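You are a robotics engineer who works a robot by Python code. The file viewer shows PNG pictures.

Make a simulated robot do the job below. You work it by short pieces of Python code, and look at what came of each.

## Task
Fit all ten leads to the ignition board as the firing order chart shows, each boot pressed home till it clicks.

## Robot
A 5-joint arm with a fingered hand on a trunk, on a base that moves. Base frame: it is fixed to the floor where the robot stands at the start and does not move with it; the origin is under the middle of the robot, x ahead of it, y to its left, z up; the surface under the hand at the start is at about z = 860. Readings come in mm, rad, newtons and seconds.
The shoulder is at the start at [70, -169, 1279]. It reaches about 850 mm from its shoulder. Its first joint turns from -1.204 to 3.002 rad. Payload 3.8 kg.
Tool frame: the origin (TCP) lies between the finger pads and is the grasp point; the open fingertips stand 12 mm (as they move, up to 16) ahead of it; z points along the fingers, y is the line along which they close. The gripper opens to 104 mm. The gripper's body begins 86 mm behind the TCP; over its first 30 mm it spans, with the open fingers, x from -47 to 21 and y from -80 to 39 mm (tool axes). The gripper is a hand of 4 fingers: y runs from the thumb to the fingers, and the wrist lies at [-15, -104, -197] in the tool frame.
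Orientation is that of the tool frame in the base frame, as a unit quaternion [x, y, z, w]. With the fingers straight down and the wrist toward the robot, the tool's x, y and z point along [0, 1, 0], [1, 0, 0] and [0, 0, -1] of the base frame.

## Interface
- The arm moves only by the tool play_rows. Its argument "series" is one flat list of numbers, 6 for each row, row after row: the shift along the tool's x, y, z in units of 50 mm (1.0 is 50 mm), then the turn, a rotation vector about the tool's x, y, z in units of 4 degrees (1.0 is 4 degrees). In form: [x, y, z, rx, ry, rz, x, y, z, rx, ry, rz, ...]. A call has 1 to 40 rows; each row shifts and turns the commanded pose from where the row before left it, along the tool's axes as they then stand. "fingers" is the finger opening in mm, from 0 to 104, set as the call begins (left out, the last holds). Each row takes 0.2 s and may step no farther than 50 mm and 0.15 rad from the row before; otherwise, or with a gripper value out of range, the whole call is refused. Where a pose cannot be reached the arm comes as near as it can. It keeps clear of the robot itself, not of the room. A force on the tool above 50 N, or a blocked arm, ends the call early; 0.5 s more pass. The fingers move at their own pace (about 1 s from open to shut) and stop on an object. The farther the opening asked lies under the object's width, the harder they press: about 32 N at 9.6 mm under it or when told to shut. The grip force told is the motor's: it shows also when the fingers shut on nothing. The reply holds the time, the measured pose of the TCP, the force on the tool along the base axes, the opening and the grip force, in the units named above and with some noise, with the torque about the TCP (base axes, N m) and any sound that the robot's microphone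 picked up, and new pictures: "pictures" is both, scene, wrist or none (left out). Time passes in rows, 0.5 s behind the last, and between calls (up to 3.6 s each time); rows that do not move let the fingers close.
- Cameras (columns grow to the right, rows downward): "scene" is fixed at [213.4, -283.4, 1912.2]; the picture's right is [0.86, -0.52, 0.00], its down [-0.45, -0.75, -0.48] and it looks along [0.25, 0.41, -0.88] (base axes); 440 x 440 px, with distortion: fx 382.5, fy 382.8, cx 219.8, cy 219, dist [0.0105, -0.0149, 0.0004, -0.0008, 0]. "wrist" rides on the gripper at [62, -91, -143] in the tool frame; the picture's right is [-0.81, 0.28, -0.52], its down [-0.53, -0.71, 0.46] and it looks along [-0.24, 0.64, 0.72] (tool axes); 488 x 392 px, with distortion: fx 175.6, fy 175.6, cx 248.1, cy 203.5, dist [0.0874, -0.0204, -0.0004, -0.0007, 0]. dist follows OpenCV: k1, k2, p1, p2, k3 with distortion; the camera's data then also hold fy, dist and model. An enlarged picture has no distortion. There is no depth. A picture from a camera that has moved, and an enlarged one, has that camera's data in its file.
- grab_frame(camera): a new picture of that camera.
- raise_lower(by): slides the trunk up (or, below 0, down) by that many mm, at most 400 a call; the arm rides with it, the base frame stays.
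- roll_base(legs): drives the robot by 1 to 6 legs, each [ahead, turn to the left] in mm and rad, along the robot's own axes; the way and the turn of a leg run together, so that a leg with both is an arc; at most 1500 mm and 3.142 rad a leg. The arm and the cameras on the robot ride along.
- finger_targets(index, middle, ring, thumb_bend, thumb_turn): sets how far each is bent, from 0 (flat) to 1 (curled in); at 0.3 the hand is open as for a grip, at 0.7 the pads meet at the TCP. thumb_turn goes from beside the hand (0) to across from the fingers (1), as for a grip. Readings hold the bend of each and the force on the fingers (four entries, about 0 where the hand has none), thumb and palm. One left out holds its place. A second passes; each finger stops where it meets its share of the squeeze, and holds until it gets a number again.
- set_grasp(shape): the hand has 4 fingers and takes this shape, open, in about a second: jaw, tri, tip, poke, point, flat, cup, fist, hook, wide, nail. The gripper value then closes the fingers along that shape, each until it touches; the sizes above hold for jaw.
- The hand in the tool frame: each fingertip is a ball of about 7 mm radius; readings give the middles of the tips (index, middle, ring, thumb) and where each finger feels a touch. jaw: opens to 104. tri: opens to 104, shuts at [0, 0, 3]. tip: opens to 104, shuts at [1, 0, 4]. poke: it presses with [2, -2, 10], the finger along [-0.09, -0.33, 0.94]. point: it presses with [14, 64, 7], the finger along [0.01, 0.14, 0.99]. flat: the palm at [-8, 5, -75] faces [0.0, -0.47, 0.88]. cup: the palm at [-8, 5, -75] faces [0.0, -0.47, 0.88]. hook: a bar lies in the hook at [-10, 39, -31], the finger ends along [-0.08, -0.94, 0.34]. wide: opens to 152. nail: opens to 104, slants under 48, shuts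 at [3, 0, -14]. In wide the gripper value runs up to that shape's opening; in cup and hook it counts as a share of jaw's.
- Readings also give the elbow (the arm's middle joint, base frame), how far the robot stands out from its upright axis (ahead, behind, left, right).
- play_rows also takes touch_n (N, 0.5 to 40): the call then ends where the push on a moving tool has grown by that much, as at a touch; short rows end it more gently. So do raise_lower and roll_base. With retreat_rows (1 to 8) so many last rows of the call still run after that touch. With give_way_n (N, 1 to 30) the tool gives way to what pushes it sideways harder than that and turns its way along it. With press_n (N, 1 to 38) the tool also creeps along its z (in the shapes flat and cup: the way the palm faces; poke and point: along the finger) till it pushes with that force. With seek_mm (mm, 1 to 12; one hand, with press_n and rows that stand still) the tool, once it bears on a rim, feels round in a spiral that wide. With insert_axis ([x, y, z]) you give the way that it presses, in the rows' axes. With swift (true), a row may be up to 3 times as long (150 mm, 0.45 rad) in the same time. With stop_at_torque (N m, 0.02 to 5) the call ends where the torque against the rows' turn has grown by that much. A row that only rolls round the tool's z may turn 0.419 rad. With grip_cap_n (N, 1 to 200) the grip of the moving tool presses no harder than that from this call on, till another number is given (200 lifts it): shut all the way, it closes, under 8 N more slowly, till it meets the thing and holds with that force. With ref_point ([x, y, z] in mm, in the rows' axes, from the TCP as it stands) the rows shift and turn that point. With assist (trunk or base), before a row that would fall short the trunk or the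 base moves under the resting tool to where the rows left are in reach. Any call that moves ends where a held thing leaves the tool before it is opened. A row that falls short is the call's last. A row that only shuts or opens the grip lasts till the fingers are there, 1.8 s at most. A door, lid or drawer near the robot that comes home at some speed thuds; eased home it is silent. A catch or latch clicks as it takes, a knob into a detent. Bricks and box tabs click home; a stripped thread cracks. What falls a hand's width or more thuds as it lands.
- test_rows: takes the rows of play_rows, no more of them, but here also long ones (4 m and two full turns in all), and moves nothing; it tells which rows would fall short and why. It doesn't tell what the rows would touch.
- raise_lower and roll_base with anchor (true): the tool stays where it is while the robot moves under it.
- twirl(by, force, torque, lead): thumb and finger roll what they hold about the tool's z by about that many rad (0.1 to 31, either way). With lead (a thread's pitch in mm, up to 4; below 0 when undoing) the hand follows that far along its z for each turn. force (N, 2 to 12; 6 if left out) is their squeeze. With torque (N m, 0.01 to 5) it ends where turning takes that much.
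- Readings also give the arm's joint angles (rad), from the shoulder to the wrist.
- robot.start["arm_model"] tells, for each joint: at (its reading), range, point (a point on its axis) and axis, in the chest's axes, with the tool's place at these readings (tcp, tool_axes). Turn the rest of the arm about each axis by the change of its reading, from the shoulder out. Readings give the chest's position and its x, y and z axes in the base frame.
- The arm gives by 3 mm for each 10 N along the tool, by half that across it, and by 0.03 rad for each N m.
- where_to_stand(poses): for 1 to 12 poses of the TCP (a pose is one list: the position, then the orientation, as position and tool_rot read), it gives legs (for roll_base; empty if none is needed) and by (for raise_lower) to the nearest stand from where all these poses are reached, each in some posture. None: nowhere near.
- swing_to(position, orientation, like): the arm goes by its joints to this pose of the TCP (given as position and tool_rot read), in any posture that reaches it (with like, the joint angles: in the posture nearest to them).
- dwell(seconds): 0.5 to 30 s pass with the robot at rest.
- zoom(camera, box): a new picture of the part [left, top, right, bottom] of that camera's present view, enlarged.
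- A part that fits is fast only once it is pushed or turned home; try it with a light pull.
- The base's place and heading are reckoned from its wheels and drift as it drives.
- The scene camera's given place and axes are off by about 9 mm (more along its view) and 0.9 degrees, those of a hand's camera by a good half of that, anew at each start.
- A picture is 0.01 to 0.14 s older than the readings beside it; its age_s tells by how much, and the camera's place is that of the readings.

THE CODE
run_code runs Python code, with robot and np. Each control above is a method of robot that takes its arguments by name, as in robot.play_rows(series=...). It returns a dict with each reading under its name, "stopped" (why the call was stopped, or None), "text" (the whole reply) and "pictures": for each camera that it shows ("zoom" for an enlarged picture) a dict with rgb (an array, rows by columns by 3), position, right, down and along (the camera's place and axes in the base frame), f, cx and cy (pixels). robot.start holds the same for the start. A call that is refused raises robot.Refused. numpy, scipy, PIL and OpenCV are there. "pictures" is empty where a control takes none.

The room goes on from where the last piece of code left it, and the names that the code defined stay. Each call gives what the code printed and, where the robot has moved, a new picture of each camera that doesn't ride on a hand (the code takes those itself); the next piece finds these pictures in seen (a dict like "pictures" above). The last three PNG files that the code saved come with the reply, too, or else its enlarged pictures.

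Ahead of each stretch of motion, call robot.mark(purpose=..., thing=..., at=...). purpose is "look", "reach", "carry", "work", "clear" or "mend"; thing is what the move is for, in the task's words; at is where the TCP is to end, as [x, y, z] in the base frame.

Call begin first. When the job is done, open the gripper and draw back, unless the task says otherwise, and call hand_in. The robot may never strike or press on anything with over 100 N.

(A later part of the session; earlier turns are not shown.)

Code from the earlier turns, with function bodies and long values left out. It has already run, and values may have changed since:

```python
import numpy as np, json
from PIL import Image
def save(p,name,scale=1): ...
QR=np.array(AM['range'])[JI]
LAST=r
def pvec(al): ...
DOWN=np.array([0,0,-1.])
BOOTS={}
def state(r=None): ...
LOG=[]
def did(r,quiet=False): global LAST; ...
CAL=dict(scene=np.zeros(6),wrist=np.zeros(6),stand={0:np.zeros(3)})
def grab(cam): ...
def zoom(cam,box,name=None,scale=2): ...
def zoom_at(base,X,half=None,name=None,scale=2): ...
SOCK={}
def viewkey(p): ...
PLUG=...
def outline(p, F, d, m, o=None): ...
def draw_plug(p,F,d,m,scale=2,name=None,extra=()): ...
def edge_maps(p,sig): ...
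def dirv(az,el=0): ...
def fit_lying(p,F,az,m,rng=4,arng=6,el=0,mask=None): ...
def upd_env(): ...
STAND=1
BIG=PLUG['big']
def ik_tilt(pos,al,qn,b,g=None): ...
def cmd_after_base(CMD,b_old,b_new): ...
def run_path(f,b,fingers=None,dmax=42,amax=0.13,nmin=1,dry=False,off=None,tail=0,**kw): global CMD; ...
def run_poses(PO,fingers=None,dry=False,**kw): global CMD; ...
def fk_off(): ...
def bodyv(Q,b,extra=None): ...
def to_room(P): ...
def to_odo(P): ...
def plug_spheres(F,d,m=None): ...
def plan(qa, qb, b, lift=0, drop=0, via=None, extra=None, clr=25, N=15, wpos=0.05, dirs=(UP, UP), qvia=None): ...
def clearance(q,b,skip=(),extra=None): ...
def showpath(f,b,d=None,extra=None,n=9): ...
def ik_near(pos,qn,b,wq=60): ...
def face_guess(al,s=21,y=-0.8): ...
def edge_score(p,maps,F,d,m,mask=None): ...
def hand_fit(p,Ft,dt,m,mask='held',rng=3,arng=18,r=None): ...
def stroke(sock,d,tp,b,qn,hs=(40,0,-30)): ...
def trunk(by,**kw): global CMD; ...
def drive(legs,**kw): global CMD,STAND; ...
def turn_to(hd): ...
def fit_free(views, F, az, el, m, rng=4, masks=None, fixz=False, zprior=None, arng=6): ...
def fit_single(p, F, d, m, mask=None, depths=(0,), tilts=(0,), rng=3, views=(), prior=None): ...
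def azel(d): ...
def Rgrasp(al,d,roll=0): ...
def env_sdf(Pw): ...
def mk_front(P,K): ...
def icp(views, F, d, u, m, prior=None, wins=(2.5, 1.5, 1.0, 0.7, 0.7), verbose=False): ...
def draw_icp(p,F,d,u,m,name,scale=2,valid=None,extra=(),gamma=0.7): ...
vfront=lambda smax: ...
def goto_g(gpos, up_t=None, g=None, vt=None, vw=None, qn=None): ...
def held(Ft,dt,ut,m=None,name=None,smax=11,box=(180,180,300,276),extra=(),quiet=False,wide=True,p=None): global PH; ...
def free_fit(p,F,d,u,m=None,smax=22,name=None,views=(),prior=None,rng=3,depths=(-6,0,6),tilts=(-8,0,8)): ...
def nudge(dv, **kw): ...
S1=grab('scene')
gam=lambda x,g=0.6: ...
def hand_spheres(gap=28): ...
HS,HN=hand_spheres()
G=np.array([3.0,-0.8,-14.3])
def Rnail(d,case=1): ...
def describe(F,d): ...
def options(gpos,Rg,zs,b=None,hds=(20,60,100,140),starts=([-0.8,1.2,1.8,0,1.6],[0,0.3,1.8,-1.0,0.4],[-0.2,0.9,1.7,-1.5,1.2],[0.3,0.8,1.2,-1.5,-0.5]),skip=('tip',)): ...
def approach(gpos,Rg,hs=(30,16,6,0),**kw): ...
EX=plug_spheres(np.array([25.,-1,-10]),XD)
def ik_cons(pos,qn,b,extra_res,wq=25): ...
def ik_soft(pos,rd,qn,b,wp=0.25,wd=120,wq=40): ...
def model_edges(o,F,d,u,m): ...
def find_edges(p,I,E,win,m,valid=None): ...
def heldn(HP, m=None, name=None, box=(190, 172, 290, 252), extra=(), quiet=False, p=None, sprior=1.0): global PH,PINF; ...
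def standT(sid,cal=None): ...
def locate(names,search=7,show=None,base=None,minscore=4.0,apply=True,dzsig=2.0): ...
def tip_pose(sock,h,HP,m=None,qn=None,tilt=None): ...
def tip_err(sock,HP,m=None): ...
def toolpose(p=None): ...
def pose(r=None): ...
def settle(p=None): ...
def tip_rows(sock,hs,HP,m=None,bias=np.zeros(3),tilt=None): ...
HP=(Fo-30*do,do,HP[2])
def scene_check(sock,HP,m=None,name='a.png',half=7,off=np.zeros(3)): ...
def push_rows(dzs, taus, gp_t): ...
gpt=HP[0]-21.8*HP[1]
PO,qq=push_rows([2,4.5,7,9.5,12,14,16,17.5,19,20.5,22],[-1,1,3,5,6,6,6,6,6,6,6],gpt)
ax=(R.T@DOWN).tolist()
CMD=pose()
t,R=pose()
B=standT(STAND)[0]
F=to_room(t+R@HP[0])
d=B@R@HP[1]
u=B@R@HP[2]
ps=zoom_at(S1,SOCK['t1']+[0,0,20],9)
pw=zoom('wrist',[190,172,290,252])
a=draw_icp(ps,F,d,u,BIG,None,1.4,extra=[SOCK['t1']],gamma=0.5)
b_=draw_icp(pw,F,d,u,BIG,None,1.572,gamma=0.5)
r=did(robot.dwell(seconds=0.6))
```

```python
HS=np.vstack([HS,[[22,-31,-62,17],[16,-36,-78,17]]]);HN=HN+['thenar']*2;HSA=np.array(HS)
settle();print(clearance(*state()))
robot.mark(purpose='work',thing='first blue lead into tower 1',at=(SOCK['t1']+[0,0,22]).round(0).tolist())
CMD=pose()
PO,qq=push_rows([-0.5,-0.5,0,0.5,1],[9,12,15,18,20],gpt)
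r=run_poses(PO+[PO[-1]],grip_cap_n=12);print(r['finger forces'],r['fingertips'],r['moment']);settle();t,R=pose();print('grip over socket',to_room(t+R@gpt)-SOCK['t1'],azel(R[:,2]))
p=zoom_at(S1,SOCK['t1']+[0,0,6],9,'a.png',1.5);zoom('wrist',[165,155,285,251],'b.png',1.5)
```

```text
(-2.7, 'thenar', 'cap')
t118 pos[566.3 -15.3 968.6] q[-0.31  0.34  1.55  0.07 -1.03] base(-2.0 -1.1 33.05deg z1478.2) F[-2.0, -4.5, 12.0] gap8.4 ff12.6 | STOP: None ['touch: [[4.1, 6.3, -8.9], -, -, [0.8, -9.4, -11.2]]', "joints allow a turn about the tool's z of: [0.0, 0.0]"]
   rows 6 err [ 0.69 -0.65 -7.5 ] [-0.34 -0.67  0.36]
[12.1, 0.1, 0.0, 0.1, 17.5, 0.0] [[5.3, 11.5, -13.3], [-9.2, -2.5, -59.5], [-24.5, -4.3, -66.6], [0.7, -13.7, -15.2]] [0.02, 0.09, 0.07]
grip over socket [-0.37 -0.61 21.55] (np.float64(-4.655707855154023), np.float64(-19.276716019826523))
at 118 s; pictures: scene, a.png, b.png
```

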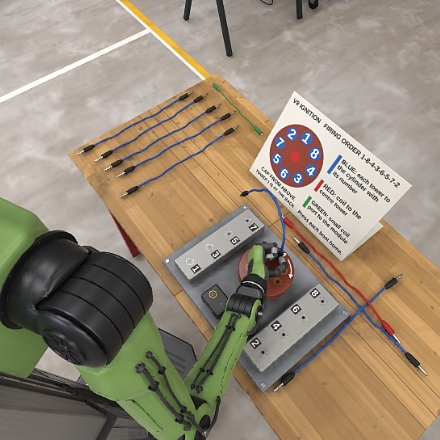

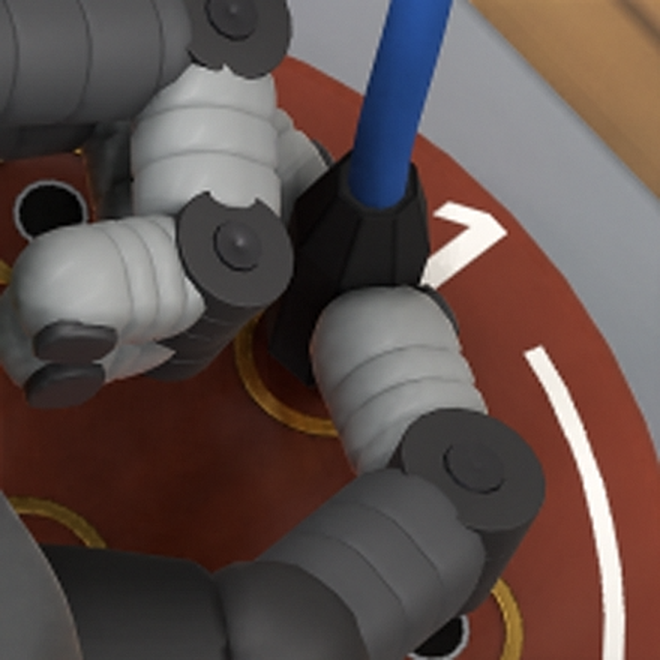

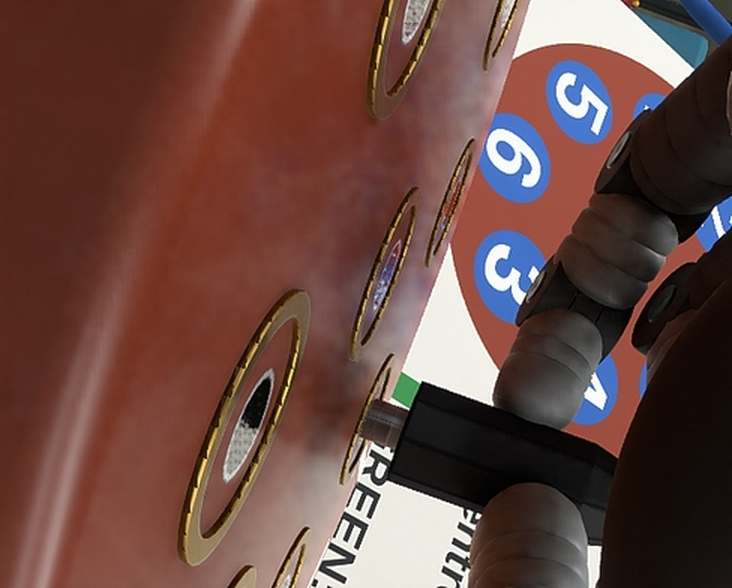

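```python
import inspect
p=grab('wrist'); save(p,'w.png',2)
z=zoom_at(S1,SOCK['t1'],30,'z.png',2) if False else None
```

```text
at 118 s; pictures: w.png
```

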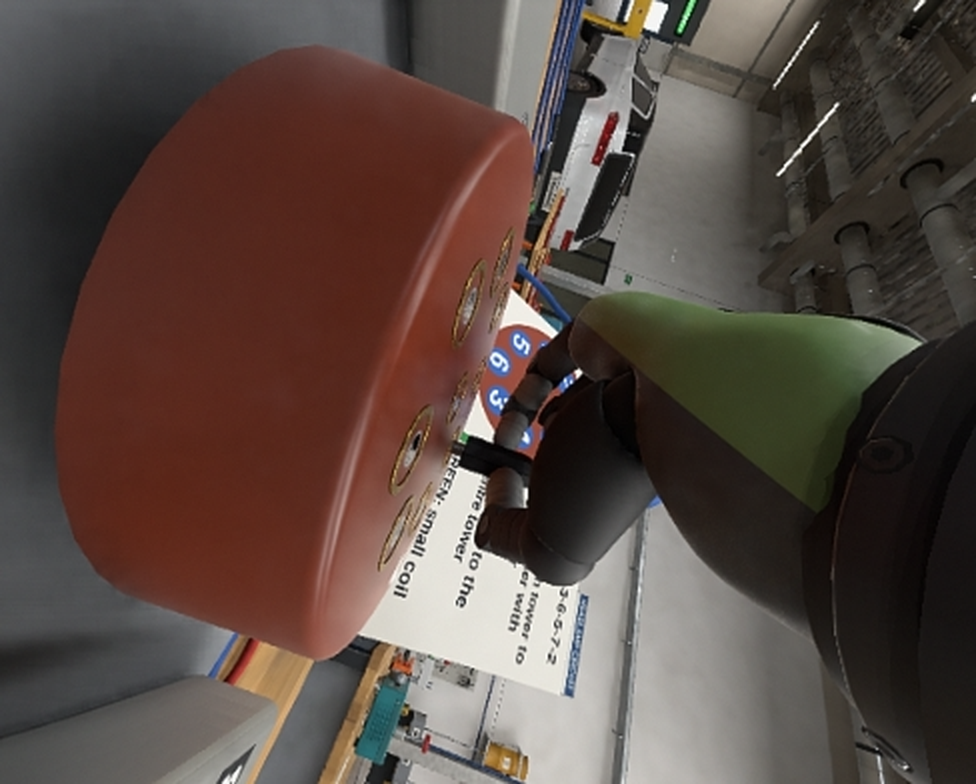

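```python
z=zoom('wrist',(205,195,285,255),'z.png',2)
```

```text
at 118 s; pictures: z.png
```

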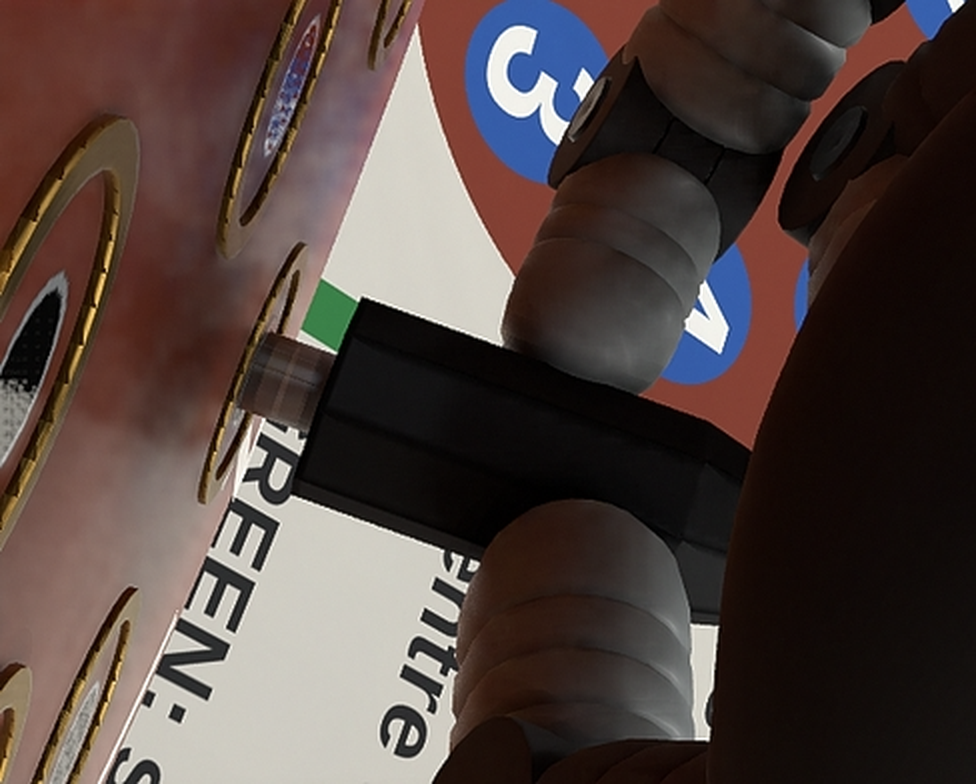

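```python
for l in LOG[-5:]:
    print(l['text'][:1100]);print('--')
t,R=toolpose();print(t,R,CMD)
```

```text
time_s: 111.2
position: [564.6, -13.1, 990.1]
tool_rot: [0.0, 0.689, 0.024, 0.724]
wrist_force: [-0.1, -0.3, 1.0]
moment: [-0.04, 0.0, -0.01]
finger_gap: 9.2
finger_force: 15.0
shape: nail
bend: [0.74, 1.0, 1.0, 0.5, 1.0]
finger forces: [13.3, 0.1, 0.1, 0.0, 13.6, 0.1]
fingertips: [[2.7, 10.7, -13.2], [-9.2, -2.5, -59.5], [-24.5, -4.3, -66.6], [2.0, -14.3, -15.2]]
touch: [[-0.2, 6.3, -9.2], -, -, [1.4, -8.6, -11.1]]
joint angles: [-0.264, 0.312, 0.0, 1.29, 0.0, 0.621, -1.272]
elbow: [162.3, -218.5, 1159.9]
joints allow a turn about the tool's z of: [0.0, -0.175]
trunk travel left (down, up): [-931.0, 9.0]
robot x, y, heading: [-0.3, 0.8, 0.575]
stands out: [478.0, 272.0, 309.0, 357.0]
chest position: [0.4, -0.0, 1478.3]
chest axes: [[0.838, 0.5457, 0.0001], [-0.5457, 0.838, 0.0002], [0.0, -0.0002, 1.0]]
stopped in row 12: the force on the tool changed by as much as was asked; the commanded pose now lies on the row's line, as far along as the tool got
--
time_s: 113.8
position: [565.7, -12.5, 979.7]
tool_rot: [0.0, 0.744, -0.001, 0.668]
wrist_force: [-1.2, -2.0, 3.9]
moment: [0.0, 0.05, 0.04]
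finger_gap: 8.5
finger_force: 14.2
shape: nail
bend: [0.74, 1.0, 1.0, 0.5, 1.0]
finger forces: [13.1, 0.0, 0.0, 0.0, 14.3, 0.0]
fingertips: [[2.7, 10.7, -13.2], [-9.2, -2.5, -59.5], [-24.5, -4.3, -66.6], [0.9, -14.1, -14.4]]
touch: [[2.1, 6.4, -10.0], -, -, [-1.2, -9.1, -9.6]]
joint angles: [-0.297, 0.325, 0.0, 1.414, 0.0, 0.375, -1.196]
elbow: [154.2, -228.4, 1162.1]
joints allow a turn about the tool's z of: [0.0, 0.0]
trunk travel left (down, up): [-931.0, 9.0]
robot x, y, heading: [-0.3, 0.8, 0.575]
stands out: [478.0, 272.0, 309.0, 350.0]
chest position: [-1.1, 0.4, 1477.3]
chest axes: [[0.838, 0.5457, 0.0009], [-0.5457, 0.838, -0.0002], [-0.0009, -0.0003, 1.0]]
stopped in row 10: the force on the tool changed by as much as was asked; the commanded pose now lies on the row's line, as far along as the tool got
--
time_s: 115.5
position: [565.7, -12.7, 978.0]
tool_rot: [0.0, 0.745, -0.002, 0.667]
wrist_force: [2.4, -0.2, 17.6]
mean force: [1.38, -0.74, 15.7]
moment: [-0.48, 0.9, 0.2]
finger_gap: 8.4
finger_force: 16.9
shape: nail
bend: [0.74, 1.0, 1.0, 0.5, 1.0]
finger forces: [14.8, 0.0, 0.0, 0.1, 14.6, 0.0]
fingertips: [[2.7, 10.7, -13.2], [-9.2, -2.5, -59.5], [-24.5, -4.3, -66.6], [0.9, -14.1, -14.4]]
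touch: [[0.4, 5.7, -9.5], -, -, [-2.4, -8.1, -9.9]]
joint angles: [-0.293, 0.325, 0.0, 1.408, 0.0, 0.374, -1.194]
elbow: [153.5, -229.2, 1162.3]
joints allow a turn about the tool's z of: [0.0, 0.0]
trunk travel left (down, up): [-931.0, 9.0]
robot x, y, heading: [-0.2, 0.8, 0.575]
stands out: [478.0, 272.0, 309.0, 350.0]
chest position: [-2.3, 1.9, 1477.5]
chest axes: [[0.8379, 0.5458, 0.0014], [-0.5458, 0.8379, -0.001], [-0.0017, 0.0001, 1.0]]
--
time_s: 116.1
position: [565.7, -12.7, 978.0]
tool_rot: [0.0, 0.745, -0.002, 0.667]
wrist_force: [0.5, -0.3, 18.6]
mean force: [1.65, 0.56, 18.22]
moment: [-0.46, 0.89, 0.18]
finger_gap: 8.4
finger_force: 17.0
shape: nail
bend: [0.74, 1.0, 1.0, 0.5, 1.0]
finger forces: [14.8, 0.0, 0.0, 0.0, 14.6, 0.0]
fingertips: [[2.7, 10.7, -13.2], [-9.2, -2.5, -59.5], [-24.5, -4.3, -66.6], [0.9, -14.1, -14.4]]
touch: [[1.6, 6.4, -10.5], -, -, [-2.0, -7.5, -10.1]]
joint angles: [-0.293, 0.325, 0.0, 1.408, 0.0, 0.374, -1.194]
elbow: [153.5, -229.2, 1162.3]
trunk travel left (down, up): [-931.0, 9.0]
robot x, y, heading: [-0.3, 0.8, 0.575]
stands out: [478.0, 272.0, 309.0, 350.0]
chest position: [-2.3, 2.0, 1477.5]
chest axes: [[0.838, 0.5457, 0.0013], [-0.5457, 0.838, -0.001], [-0.0016, 0.0001, 1.0]]
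--
time_s: 117.5
position: [566.3, -15.3, 968.6]
tool_rot: [0.035, 0.815, -0.02, 0.578]
wrist_force: [-2.0, -4.5, 12.0]
moment: [0.02, 0.09, 0.07]
finger_gap: 8.4
finger_force: 12.6
shape: nail
bend: [0.74, 1.0, 1.0, 0.5, 1.0]
finger forces: [12.1, 0.1, 0.0, 0.1, 17.5, 0.0]
fingertips: [[5.3, 11.5, -13.3], [-9.2, -2.5, -59.5], [-24.5, -4.3, -66.6], [0.7, -13.7, -15.2]]
touch: [[4.1, 6.3, -8.9], -, -, [0.8, -9.4, -11.2]]
joint angles: [-0.307, 0.335, 0.0, 1.55, 0.0, 0.066, -1.028]
elbow: [154.4, -233.3, 1165.1]
joints allow a turn about the tool's z of: [0.0, 0.0]
trunk travel left (down, up): [-931.0, 9.0]
robot x, y, heading: [-0.3, 0.8, 0.575]
stands out: [480.0, 272.0, 309.0, 350.0]
chest position: [-2.0, -1.1, 1478.2]
chest axes: [[0.8382, 0.5454, 0.0018], [-0.5454, 0.8382, -0.0001], [-0.0016, -0.0009, 1.0]]
--
[566.27 -15.25 968.35] [[-0.33  0.08  0.94]
 [ 0.04  1.   -0.08]
 [-0.94  0.01 -0.33]] (array([565.61, -14.65, 976.1 ]), array([[-0.34,  0.08,  0.94],
       [ 0.03,  1.  , -0.08],
       [-0.94,  0.  , -0.34]]))
at 118 s; pictures: none, as the robot has not moved
```

```python
settle();CMD=pose()
t,R=pose()
gpt=np.array([3,-1.,-10.3])
print('grip pt',to_room(t+R@gpt)-SOCK['t1'])
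PO,qq=push_rows([-1,-1,-1],[21,23,25],gpt)
PO=[(p_+np.array([-.2,-.8,0]),R_) for p_,R_ in PO]
print(qq,clearance(qq,state()[1],('tip',)))
PO2,qq2=push_rows([7],[25],gpt);print(qq2,clearance(qq2,state()[1],('tip',)))
robot.mark(purpose='work',thing='boot of blue lead 1 in cap tower 1',at=[float(v) for v in PO2[-1][0]])
r=run_poses(PO,fingers=0,grip_cap_n=21)
print(r['text'][:700])
z=zoom('wrist',(205,195,285,255),'z.png',2)
```

```text
grip pt [-0.93 -0.21 22.05]
[-0.31  0.34  1.62 -0.09 -0.95] (9.7, 'thenar', 'cap')
[-0.3   0.33  1.58 -0.06 -0.96] (1.7, 'thenar', 'cap')
t118 pos[565.4 -14.4 967. ] q[-0.31  0.34  1.61 -0.09 -0.96] base(-1.6 1.1 33.08deg z1478.9) F[0.4, -2.2, 6.0] gap7.8 ff20.4 | STOP: None ['touch: [[0.1, 6.3, -8.1], -, -, [0.9, -9.6, -10.0]]', "joints allow a turn about the tool's z of: [0.0, 0.0]"]
   rows 3 err [-0.55  2.14 -1.27] [-0.05 -0.14 -0.43]
time_s: 118.4
position: [565.4, -14.4, 967.0]
tool_rot: [0.052, 0.841, -0.037, 0.537]
wrist_force: [0.4, -2.2, 6.0]
moment: [-0.11, 0.03, 0.05]
finger_gap: 7.8
finger_force: 20.4
shape: nail
bend: [0.74, 1.0, 1.0, 0.5, 1.0]
finger forces: [18.4, 0.0, 0.1, 0.1, 23.1, 0.0]
fingertips: [[3.1, 11.1, -12.7], [-9.2, -2.5, -59.5], [-24.5, -4.3, -66.6], [0.7, -13.7, -15.2]]
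touch: [[0.1, 6.3, -8.1], -, -, [0.9, -9.6, -10.0]]
joint angles: [-0.307, 0.342, 0.0, 1.614, 0.0, -0.086, -0.956]
elbow: [157.0, -235.1, 1163.0]
joints allow a turn about the tool's z of: [0.0, 0.0]
trunk travel left (down, up): [-931.0, 9.0]
robot x, y, heading: [-0.2, 0.8, 0.575]
stands out: [482.0, 272.0, 309.0, 350.0]
chest
at 118 s; pictures: scene, z.png
```

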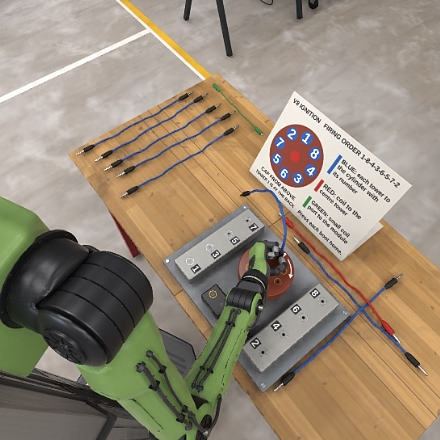

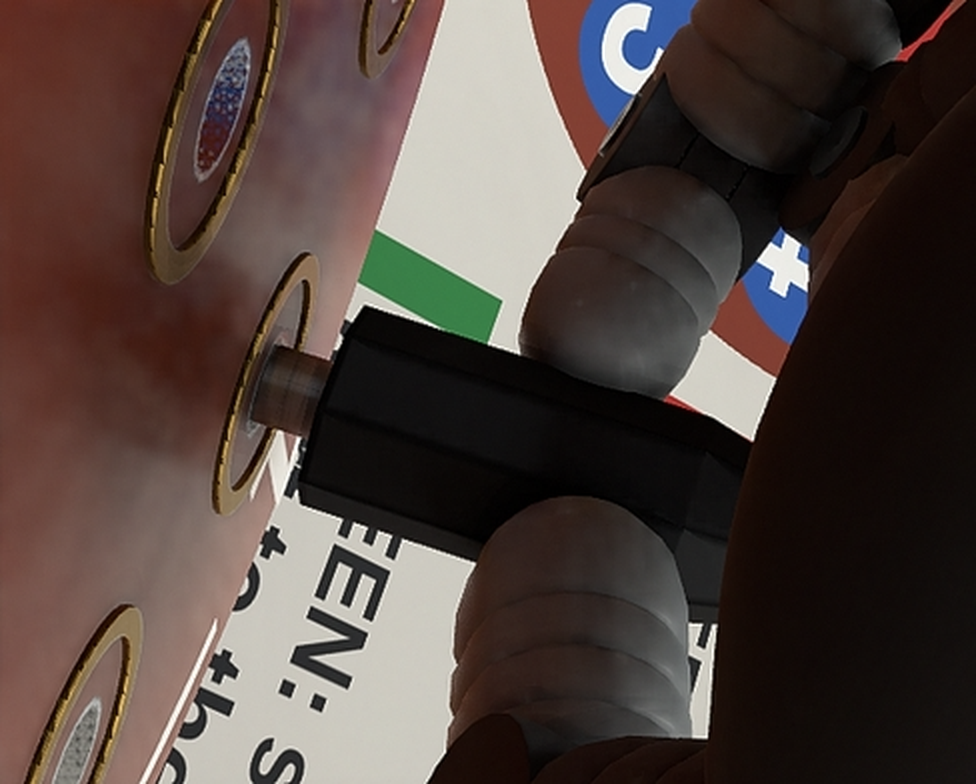

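```python
settle();CMD=pose()
PO,qq=push_rows(np.arange(1,10)*1.1,[25]*9,gpt)
r=run_poses(PO,touch_n=16)
print(r['text'])
t,R=settle();print('grip pt',to_room(t+R@gpt)-SOCK['t1'])
z=zoom('wrist',(205,195,285,255),'z.png',2)
```

```text
t120 pos[564.6 -14.6 960.6] q[-0.3   0.33  1.58 -0.07 -0.96] base(-3.8 -1.2 33.07deg z1478.6) F[-0.4, -4.3, 16.0] gap8.2 ff21.4 | STOP: None ['touch: [[0.3, 6.4, -8.9], -, -, [1.3, -8.8, -10.4]]', "joints allow a turn about the tool's z of: [0.0, 0.0]", 'heard: snap']
   rows 9 err [-1.09 -0.4   2.96] [-0.1  -0.12 -0.14]
time_s: 120.5
position: [564.6, -14.6, 960.6]
tool_rot: [0.055, 0.841, -0.036, 0.537]
wrist_force: [-0.4, -4.3, 16.0]
moment: [-0.1, 0.09, 0.07]
finger_gap: 8.2
finger_force: 21.4
shape: nail
bend: [0.74, 1.0, 1.0, 0.5, 1.0]
finger forces: [18.9, 0.0, 0.0, 0.0, 23.6, 0.0]
fingertips: [[3.1, 11.1, -12.7], [-9.2, -2.5, -59.5], [-24.5, -4.3, -66.6], [0.7, -13.7, -15.2]]
touch: [[0.3, 6.4, -8.9], -, -, [1.3, -8.8, -10.4]]
joint angles: [-0.297, 0.332, 0.0, 1.585, 0.0, -0.066, -0.962]
elbow: [157.7, -231.5, 1162.7]
joints allow a turn about the tool's z of: [0.0, 0.0]
trunk travel left (down, up): [-931.0, 9.0]
robot x, y, heading: [-0.3, 0.8, 0.575]
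stands out: [482.0, 272.0, 309.0, 350.0]
chest position: [-3.8, -1.2, 1478.6]
chest axes: [[0.838, 0.5456, 0.0023], [-0.5456, 0.838, -0.0003], [-0.0021, -0.001, 1.0]]
heard: snap
grip pt [-1.41 -1.67 16.42]
at 120 s; pictures: scene, z.png
```

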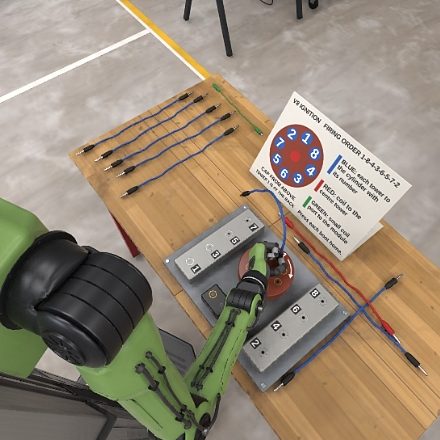

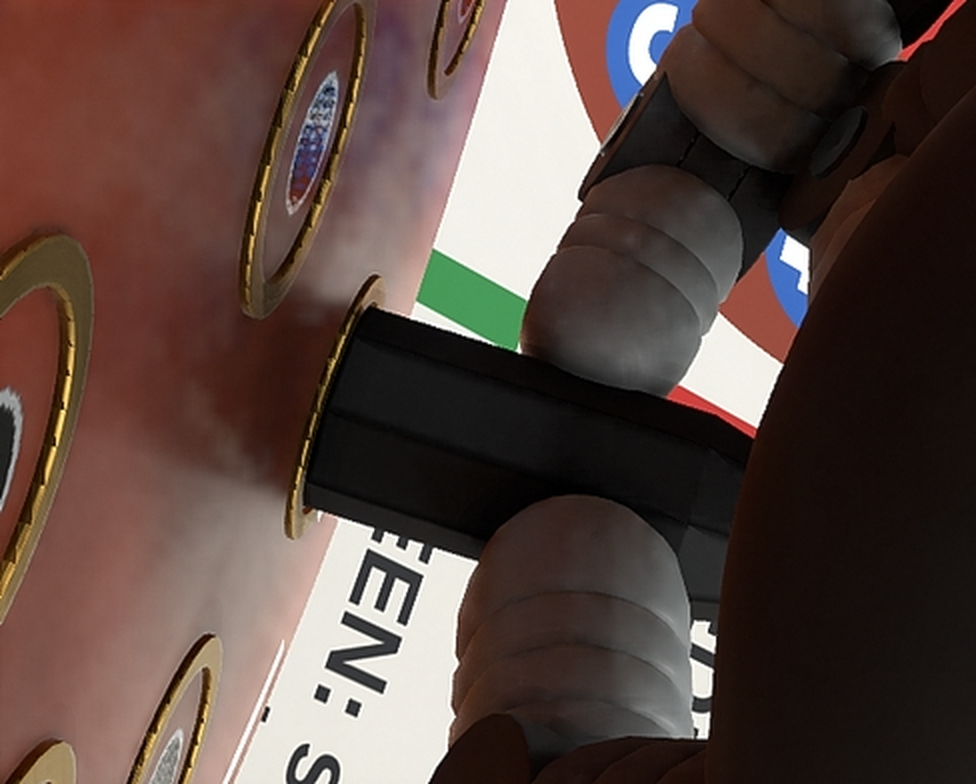

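```python
settle();CMD=pose()
PO,qq=push_rows(-np.arange(1,6)*1.6,[25]*5,gpt)
robot.mark(purpose='work',thing='light pull on the boot in cap tower 1',at=[float(v) for v in PO[-1][0]])
r=run_poses(PO,touch_n=20)
t,R=settle();print('grip pt',to_room(t+R@gpt)-SOCK['t1'])
z=zoom('wrist',(205,195,285,255),'z.png',1)
zs=zoom('scene',(225,170,305,250),'zs.png',2)
```

```text
t122 pos[564.5 -15.  960.9] q[-0.3   0.34  1.61 -0.09 -0.96] base(0.3 0.8 33.08deg z1478.8) F[-0.5, -1.5, 1.4] gap7.8 ff21.2 | STOP: None ['touch: [[1.1, 5.7, -9.1], -, -, [1.5, -8.6, -11.0]]', "joints allow a turn about the tool's z of: [0.0, 0.0]"]
   rows 5 err [-1.16  2.2  -8.74] [ 0.35  0.51 -0.54]
grip pt [-0.55 -0.1  17.54]
at 122 s; pictures: scene, z.png, zs.png
```

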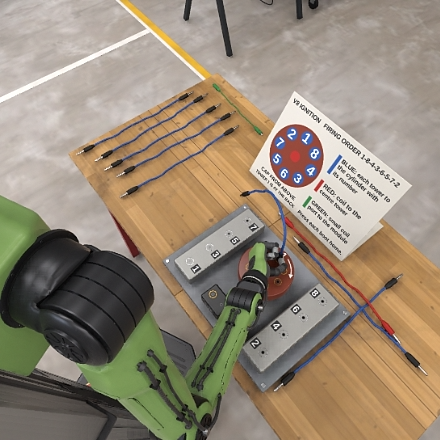

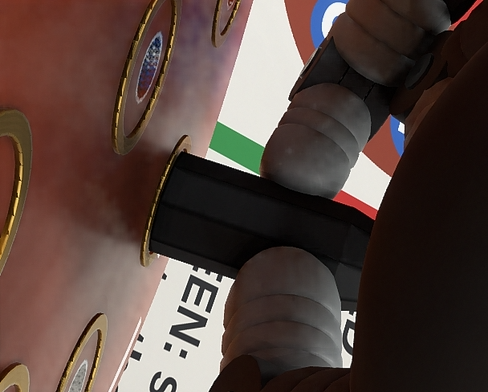

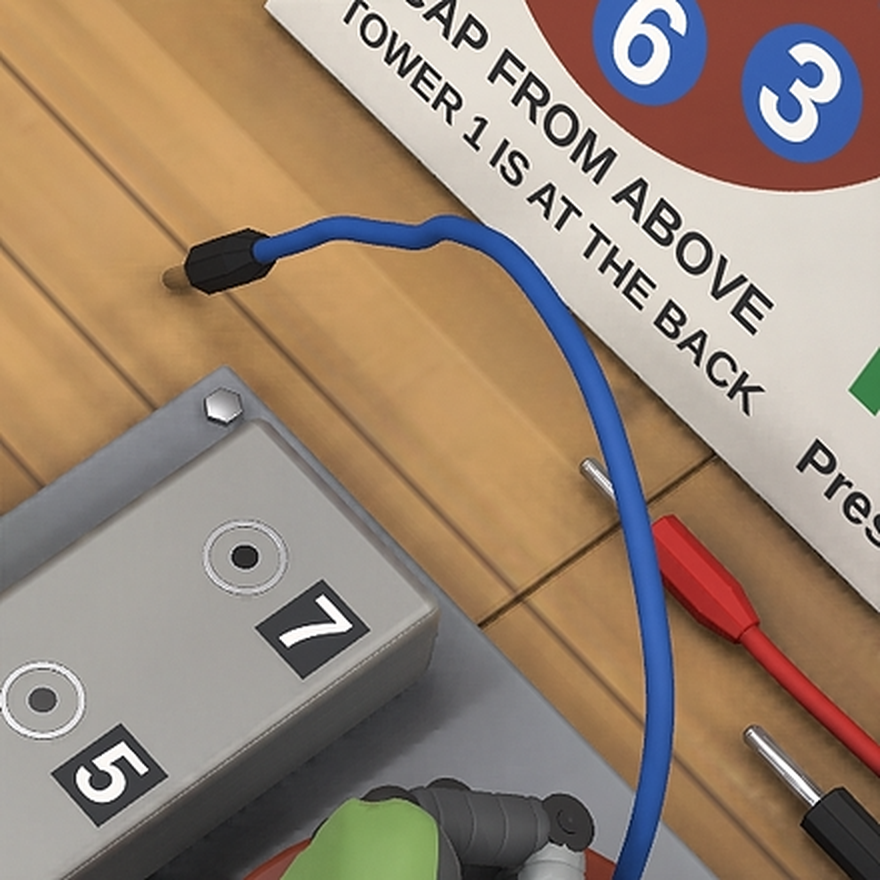

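```python
settle();CMD=pose()
PO,qq=push_rows([-1.5,-3],[25]*2,gpt)
r=run_poses(PO+[PO[-1]]*2)
print([l for l in r['text'].split('\n') if 'mean' in l])
t,R=settle();print('grip pt',to_room(t+R@gpt)-SOCK['t1'])
z=zoom('wrist',(205,195,285,255),'z.png',1)
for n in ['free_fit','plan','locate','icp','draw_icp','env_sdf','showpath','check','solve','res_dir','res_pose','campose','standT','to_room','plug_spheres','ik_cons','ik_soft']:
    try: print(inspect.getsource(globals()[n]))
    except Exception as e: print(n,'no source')
print(HP,BIG,PLUG,CAL,STAND)
```

```text
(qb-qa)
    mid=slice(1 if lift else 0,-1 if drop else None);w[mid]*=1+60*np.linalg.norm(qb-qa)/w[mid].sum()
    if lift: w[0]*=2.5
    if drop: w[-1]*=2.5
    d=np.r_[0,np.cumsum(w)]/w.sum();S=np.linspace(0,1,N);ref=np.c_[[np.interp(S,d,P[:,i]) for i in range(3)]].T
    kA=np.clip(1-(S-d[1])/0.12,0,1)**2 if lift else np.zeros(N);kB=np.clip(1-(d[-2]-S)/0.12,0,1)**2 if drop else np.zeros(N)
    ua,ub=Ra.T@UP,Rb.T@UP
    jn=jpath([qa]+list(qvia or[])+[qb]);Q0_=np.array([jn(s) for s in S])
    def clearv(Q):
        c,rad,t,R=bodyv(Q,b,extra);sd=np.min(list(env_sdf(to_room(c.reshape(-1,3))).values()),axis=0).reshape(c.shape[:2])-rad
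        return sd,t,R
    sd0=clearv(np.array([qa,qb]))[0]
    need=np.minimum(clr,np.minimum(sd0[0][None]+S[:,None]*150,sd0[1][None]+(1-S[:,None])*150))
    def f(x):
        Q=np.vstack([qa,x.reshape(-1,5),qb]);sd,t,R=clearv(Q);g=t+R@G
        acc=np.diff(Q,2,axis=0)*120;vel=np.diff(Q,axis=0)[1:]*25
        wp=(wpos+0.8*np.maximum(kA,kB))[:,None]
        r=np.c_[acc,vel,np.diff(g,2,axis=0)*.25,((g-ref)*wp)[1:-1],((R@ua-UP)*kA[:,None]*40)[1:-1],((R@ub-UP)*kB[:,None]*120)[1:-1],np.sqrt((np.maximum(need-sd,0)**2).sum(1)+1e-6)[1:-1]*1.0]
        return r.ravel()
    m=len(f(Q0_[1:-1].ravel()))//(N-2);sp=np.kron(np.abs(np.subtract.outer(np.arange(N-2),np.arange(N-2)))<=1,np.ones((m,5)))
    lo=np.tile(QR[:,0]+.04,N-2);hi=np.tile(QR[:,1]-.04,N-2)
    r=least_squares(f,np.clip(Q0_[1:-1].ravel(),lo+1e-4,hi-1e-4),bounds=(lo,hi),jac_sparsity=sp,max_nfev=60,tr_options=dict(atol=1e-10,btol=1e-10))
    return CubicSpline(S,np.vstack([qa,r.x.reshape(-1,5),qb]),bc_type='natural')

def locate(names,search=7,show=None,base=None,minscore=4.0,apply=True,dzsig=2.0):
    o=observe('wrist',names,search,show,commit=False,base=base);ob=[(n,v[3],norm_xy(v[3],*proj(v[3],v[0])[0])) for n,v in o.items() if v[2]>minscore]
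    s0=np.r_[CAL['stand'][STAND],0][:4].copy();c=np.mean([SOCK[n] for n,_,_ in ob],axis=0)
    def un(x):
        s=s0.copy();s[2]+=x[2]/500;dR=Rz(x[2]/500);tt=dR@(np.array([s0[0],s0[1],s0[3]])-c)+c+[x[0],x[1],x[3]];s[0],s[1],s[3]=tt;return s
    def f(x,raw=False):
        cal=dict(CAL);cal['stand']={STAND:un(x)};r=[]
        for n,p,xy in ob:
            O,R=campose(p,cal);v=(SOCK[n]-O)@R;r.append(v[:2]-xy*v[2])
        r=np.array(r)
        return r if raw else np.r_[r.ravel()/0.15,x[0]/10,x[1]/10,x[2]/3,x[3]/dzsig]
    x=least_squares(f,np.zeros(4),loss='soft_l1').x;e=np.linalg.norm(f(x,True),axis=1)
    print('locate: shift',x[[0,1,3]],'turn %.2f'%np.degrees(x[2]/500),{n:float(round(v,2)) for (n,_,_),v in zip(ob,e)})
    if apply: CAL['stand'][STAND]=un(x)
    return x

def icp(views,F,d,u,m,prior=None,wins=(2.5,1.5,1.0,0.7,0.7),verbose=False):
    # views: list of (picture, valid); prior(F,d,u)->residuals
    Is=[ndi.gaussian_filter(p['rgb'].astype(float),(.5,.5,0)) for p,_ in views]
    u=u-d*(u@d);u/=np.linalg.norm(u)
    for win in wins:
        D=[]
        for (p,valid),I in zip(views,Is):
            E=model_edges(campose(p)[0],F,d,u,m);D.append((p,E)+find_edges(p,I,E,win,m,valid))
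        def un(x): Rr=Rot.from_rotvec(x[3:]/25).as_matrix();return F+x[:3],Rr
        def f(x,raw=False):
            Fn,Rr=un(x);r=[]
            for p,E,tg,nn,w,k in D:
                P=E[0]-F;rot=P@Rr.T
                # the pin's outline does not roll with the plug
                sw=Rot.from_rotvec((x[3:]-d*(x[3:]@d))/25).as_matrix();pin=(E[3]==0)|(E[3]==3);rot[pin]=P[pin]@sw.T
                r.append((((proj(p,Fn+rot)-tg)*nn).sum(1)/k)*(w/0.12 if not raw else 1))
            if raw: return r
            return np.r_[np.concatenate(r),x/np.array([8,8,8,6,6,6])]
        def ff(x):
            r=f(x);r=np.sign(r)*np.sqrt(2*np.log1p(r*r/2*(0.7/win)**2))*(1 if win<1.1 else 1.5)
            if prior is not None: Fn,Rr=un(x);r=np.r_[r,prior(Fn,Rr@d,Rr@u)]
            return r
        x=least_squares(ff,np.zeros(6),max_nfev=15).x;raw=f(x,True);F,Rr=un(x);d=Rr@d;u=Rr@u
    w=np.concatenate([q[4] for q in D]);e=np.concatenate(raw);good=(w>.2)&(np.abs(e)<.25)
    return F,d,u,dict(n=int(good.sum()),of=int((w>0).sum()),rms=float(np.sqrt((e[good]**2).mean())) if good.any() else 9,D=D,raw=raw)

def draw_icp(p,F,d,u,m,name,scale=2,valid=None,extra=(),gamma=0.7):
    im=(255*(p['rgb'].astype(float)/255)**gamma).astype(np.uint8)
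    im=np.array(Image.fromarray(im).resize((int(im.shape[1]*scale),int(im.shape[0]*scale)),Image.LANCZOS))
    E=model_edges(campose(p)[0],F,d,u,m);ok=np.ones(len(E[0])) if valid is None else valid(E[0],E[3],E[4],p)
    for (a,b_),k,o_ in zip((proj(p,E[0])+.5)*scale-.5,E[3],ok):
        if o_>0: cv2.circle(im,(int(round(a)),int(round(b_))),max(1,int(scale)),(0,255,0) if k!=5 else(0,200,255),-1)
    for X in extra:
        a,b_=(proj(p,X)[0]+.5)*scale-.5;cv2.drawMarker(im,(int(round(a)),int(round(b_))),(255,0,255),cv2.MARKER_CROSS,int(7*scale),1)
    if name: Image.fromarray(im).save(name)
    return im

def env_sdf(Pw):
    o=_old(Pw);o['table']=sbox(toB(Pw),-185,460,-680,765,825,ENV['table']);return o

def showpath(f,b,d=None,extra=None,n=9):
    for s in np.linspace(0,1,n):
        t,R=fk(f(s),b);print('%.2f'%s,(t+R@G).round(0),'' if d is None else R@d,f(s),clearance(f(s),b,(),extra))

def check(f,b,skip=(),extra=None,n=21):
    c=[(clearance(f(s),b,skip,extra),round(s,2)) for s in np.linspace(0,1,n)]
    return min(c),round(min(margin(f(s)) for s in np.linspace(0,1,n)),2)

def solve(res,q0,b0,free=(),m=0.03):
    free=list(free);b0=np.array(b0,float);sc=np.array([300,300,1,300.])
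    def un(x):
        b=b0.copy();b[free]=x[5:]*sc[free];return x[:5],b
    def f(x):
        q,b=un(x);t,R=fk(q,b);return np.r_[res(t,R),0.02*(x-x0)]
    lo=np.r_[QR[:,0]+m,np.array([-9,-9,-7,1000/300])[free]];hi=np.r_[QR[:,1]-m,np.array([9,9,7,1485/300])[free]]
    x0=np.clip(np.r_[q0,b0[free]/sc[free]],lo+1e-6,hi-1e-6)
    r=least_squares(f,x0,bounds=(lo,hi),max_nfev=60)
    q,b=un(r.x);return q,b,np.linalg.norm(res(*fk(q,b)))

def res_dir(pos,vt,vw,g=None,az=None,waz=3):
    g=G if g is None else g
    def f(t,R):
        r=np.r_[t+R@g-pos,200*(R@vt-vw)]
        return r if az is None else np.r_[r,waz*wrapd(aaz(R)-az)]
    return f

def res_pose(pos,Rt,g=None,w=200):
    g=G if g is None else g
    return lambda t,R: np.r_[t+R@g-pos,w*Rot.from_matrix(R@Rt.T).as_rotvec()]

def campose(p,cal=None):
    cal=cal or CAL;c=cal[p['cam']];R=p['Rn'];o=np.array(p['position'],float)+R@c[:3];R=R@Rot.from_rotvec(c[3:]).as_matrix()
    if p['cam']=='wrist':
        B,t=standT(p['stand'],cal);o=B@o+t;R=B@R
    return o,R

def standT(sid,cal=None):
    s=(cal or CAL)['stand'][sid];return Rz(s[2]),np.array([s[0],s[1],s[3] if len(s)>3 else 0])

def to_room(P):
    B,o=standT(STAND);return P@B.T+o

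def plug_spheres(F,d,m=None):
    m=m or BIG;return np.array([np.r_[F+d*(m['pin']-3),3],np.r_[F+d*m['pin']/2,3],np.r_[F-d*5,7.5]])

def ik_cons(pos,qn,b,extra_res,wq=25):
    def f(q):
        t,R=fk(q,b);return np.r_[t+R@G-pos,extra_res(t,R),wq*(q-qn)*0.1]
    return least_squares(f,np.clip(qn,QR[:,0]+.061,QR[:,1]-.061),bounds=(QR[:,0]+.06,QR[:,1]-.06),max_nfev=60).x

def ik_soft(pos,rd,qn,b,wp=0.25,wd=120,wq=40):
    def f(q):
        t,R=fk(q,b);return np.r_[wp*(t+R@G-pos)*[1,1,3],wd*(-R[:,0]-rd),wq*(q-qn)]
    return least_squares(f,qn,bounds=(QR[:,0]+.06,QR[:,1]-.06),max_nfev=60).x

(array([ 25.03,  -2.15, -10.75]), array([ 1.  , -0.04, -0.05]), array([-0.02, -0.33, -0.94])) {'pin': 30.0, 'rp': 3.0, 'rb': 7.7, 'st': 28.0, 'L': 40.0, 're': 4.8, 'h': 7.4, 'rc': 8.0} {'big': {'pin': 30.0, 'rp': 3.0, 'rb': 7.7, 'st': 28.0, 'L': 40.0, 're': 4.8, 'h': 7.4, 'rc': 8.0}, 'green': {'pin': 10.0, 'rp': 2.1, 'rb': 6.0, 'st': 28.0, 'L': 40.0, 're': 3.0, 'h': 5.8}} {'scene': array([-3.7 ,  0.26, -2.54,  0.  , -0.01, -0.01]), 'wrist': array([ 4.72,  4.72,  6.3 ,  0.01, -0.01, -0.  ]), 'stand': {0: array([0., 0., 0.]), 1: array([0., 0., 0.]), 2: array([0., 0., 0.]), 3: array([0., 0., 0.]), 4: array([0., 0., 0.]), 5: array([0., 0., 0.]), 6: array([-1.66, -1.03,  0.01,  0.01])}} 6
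at 123 s; pictures: scene, z.png
```

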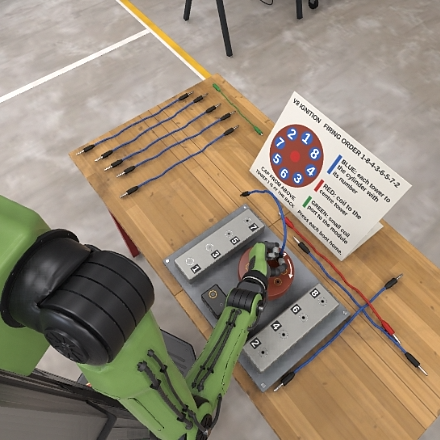

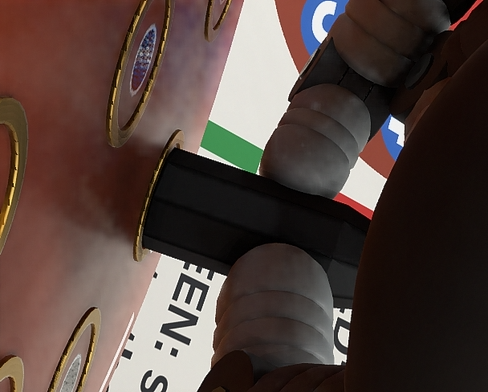

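```python
print(LAST['text'][:420]);print(to_room(pose()[0]+pose()[1]@gpt)-SOCK['t1'])
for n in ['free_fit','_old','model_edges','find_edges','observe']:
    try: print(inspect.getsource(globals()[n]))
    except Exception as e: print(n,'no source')
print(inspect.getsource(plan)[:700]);print(QR,HS.round(0).tolist(),HN,BOOTS,EX,G)
```

```text
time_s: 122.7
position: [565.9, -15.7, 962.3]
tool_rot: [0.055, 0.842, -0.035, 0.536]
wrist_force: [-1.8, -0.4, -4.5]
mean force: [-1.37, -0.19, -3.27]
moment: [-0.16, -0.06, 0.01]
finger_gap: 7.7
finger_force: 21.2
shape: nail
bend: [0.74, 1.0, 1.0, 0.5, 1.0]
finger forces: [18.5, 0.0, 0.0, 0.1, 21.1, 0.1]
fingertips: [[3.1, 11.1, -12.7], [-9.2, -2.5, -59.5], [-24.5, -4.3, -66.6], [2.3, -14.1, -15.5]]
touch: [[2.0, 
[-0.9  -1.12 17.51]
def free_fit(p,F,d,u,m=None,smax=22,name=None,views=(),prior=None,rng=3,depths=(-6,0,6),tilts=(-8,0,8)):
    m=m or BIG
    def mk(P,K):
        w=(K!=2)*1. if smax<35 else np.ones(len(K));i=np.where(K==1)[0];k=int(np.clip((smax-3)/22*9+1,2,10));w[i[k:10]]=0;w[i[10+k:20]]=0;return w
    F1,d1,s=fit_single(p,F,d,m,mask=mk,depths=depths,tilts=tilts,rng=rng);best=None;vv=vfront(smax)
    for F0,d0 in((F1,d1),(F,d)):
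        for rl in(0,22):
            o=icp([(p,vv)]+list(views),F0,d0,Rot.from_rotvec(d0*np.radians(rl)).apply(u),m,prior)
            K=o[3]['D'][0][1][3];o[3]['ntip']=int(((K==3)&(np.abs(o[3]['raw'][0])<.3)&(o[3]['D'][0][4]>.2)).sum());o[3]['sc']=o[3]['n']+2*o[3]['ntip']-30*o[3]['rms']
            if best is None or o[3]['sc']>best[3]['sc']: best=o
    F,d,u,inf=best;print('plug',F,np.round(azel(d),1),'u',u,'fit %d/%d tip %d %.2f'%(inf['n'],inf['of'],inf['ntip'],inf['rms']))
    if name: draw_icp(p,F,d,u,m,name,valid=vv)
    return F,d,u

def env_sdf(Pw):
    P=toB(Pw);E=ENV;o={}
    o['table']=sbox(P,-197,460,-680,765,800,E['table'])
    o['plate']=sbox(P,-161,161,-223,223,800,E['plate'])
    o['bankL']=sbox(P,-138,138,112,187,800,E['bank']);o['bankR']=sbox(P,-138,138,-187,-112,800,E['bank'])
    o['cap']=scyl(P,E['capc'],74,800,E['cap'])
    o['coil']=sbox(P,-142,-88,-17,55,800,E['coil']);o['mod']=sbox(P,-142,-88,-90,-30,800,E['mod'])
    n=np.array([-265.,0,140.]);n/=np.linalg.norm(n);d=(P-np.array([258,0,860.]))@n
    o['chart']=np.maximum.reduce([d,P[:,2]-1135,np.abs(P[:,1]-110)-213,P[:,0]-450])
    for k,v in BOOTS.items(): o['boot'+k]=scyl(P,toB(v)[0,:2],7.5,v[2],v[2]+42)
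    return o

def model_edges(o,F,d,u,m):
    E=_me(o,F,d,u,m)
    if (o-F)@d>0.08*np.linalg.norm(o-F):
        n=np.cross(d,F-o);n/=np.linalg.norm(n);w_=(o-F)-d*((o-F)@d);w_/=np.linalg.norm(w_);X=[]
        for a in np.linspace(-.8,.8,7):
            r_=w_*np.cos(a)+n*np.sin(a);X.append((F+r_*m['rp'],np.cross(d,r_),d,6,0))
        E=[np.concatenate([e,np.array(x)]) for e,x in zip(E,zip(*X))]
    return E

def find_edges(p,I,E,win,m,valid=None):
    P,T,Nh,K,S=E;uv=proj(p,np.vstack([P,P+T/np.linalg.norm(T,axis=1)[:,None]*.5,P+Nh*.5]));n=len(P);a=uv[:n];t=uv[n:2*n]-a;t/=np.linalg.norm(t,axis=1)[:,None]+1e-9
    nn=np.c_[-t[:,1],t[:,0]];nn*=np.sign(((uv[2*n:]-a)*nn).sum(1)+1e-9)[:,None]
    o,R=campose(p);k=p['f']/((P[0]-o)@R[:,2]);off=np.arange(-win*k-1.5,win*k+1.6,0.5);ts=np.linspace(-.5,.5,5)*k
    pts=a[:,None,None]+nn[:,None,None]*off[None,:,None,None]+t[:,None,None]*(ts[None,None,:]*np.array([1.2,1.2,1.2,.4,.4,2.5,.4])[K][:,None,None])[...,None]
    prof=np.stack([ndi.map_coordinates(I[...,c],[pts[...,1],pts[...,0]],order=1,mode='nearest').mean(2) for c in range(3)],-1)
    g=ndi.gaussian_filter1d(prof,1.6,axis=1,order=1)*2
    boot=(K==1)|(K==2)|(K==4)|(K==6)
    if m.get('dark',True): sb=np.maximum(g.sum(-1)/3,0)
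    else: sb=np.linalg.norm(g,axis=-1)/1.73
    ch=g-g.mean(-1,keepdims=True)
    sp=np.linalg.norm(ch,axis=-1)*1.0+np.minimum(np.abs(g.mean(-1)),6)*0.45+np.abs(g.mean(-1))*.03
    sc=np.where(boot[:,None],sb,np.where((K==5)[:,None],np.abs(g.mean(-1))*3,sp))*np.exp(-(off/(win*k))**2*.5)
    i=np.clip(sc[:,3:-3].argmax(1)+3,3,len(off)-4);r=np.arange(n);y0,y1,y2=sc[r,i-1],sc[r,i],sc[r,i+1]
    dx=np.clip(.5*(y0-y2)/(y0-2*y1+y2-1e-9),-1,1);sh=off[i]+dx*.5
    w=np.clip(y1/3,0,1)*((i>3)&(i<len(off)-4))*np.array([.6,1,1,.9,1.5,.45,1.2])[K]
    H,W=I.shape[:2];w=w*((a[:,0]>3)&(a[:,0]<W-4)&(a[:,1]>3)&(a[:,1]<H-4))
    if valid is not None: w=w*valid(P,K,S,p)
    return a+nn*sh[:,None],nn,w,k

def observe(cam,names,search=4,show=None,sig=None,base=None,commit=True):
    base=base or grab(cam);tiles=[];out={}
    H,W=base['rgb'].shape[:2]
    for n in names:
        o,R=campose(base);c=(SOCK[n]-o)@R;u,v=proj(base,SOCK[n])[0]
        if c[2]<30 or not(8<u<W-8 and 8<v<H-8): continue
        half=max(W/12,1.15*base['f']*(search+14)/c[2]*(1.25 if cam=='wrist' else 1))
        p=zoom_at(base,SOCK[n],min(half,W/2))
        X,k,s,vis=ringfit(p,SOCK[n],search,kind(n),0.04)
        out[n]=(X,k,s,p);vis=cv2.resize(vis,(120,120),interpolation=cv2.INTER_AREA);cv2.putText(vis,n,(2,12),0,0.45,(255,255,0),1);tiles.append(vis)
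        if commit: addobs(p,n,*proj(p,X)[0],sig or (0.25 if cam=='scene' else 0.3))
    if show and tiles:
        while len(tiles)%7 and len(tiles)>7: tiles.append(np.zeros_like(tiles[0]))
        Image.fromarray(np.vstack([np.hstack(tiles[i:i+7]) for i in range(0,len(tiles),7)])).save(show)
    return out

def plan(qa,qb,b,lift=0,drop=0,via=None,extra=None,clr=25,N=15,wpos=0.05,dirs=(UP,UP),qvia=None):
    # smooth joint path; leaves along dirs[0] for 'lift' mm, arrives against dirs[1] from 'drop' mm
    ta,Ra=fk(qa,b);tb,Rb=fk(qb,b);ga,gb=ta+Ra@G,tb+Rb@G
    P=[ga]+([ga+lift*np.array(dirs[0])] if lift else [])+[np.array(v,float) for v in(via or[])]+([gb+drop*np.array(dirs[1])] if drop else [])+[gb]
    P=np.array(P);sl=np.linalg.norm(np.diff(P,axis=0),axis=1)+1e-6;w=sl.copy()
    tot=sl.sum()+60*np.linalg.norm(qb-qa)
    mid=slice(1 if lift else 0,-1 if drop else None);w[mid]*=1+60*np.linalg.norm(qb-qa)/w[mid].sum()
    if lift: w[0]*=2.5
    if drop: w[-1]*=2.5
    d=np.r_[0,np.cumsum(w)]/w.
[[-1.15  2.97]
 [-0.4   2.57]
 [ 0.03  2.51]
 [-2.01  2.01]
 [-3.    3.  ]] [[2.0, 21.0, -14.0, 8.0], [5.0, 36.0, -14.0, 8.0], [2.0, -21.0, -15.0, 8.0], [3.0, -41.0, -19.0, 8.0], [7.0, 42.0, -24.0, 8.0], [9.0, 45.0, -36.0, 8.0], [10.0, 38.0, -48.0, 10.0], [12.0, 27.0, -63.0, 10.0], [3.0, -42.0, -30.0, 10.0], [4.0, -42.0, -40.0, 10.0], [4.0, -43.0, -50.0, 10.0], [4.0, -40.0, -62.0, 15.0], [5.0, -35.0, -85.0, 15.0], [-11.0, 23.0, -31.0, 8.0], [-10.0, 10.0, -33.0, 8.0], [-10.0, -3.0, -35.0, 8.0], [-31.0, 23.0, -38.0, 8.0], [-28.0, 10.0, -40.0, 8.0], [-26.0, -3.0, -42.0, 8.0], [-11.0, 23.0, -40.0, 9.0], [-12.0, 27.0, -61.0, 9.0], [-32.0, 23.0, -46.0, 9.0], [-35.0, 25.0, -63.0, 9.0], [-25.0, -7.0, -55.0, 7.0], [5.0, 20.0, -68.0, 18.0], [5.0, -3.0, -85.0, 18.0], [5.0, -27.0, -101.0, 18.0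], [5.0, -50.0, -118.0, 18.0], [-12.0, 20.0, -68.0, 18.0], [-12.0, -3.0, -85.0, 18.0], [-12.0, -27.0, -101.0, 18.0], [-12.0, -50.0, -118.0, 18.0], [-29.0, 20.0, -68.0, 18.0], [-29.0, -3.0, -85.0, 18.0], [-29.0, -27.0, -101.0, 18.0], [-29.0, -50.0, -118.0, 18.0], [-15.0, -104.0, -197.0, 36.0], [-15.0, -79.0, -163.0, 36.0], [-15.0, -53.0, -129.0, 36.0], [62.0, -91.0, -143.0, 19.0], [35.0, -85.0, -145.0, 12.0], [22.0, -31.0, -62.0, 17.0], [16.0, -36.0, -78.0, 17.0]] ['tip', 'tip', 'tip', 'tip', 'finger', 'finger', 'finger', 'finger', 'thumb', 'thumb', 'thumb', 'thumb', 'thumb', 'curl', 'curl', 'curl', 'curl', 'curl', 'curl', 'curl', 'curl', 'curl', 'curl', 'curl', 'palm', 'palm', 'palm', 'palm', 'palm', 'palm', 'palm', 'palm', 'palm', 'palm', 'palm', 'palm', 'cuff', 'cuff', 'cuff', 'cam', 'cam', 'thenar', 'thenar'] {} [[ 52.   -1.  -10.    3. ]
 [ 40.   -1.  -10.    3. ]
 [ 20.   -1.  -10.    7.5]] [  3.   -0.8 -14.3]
at 123 s; pictures: none, as the robot has not moved
```

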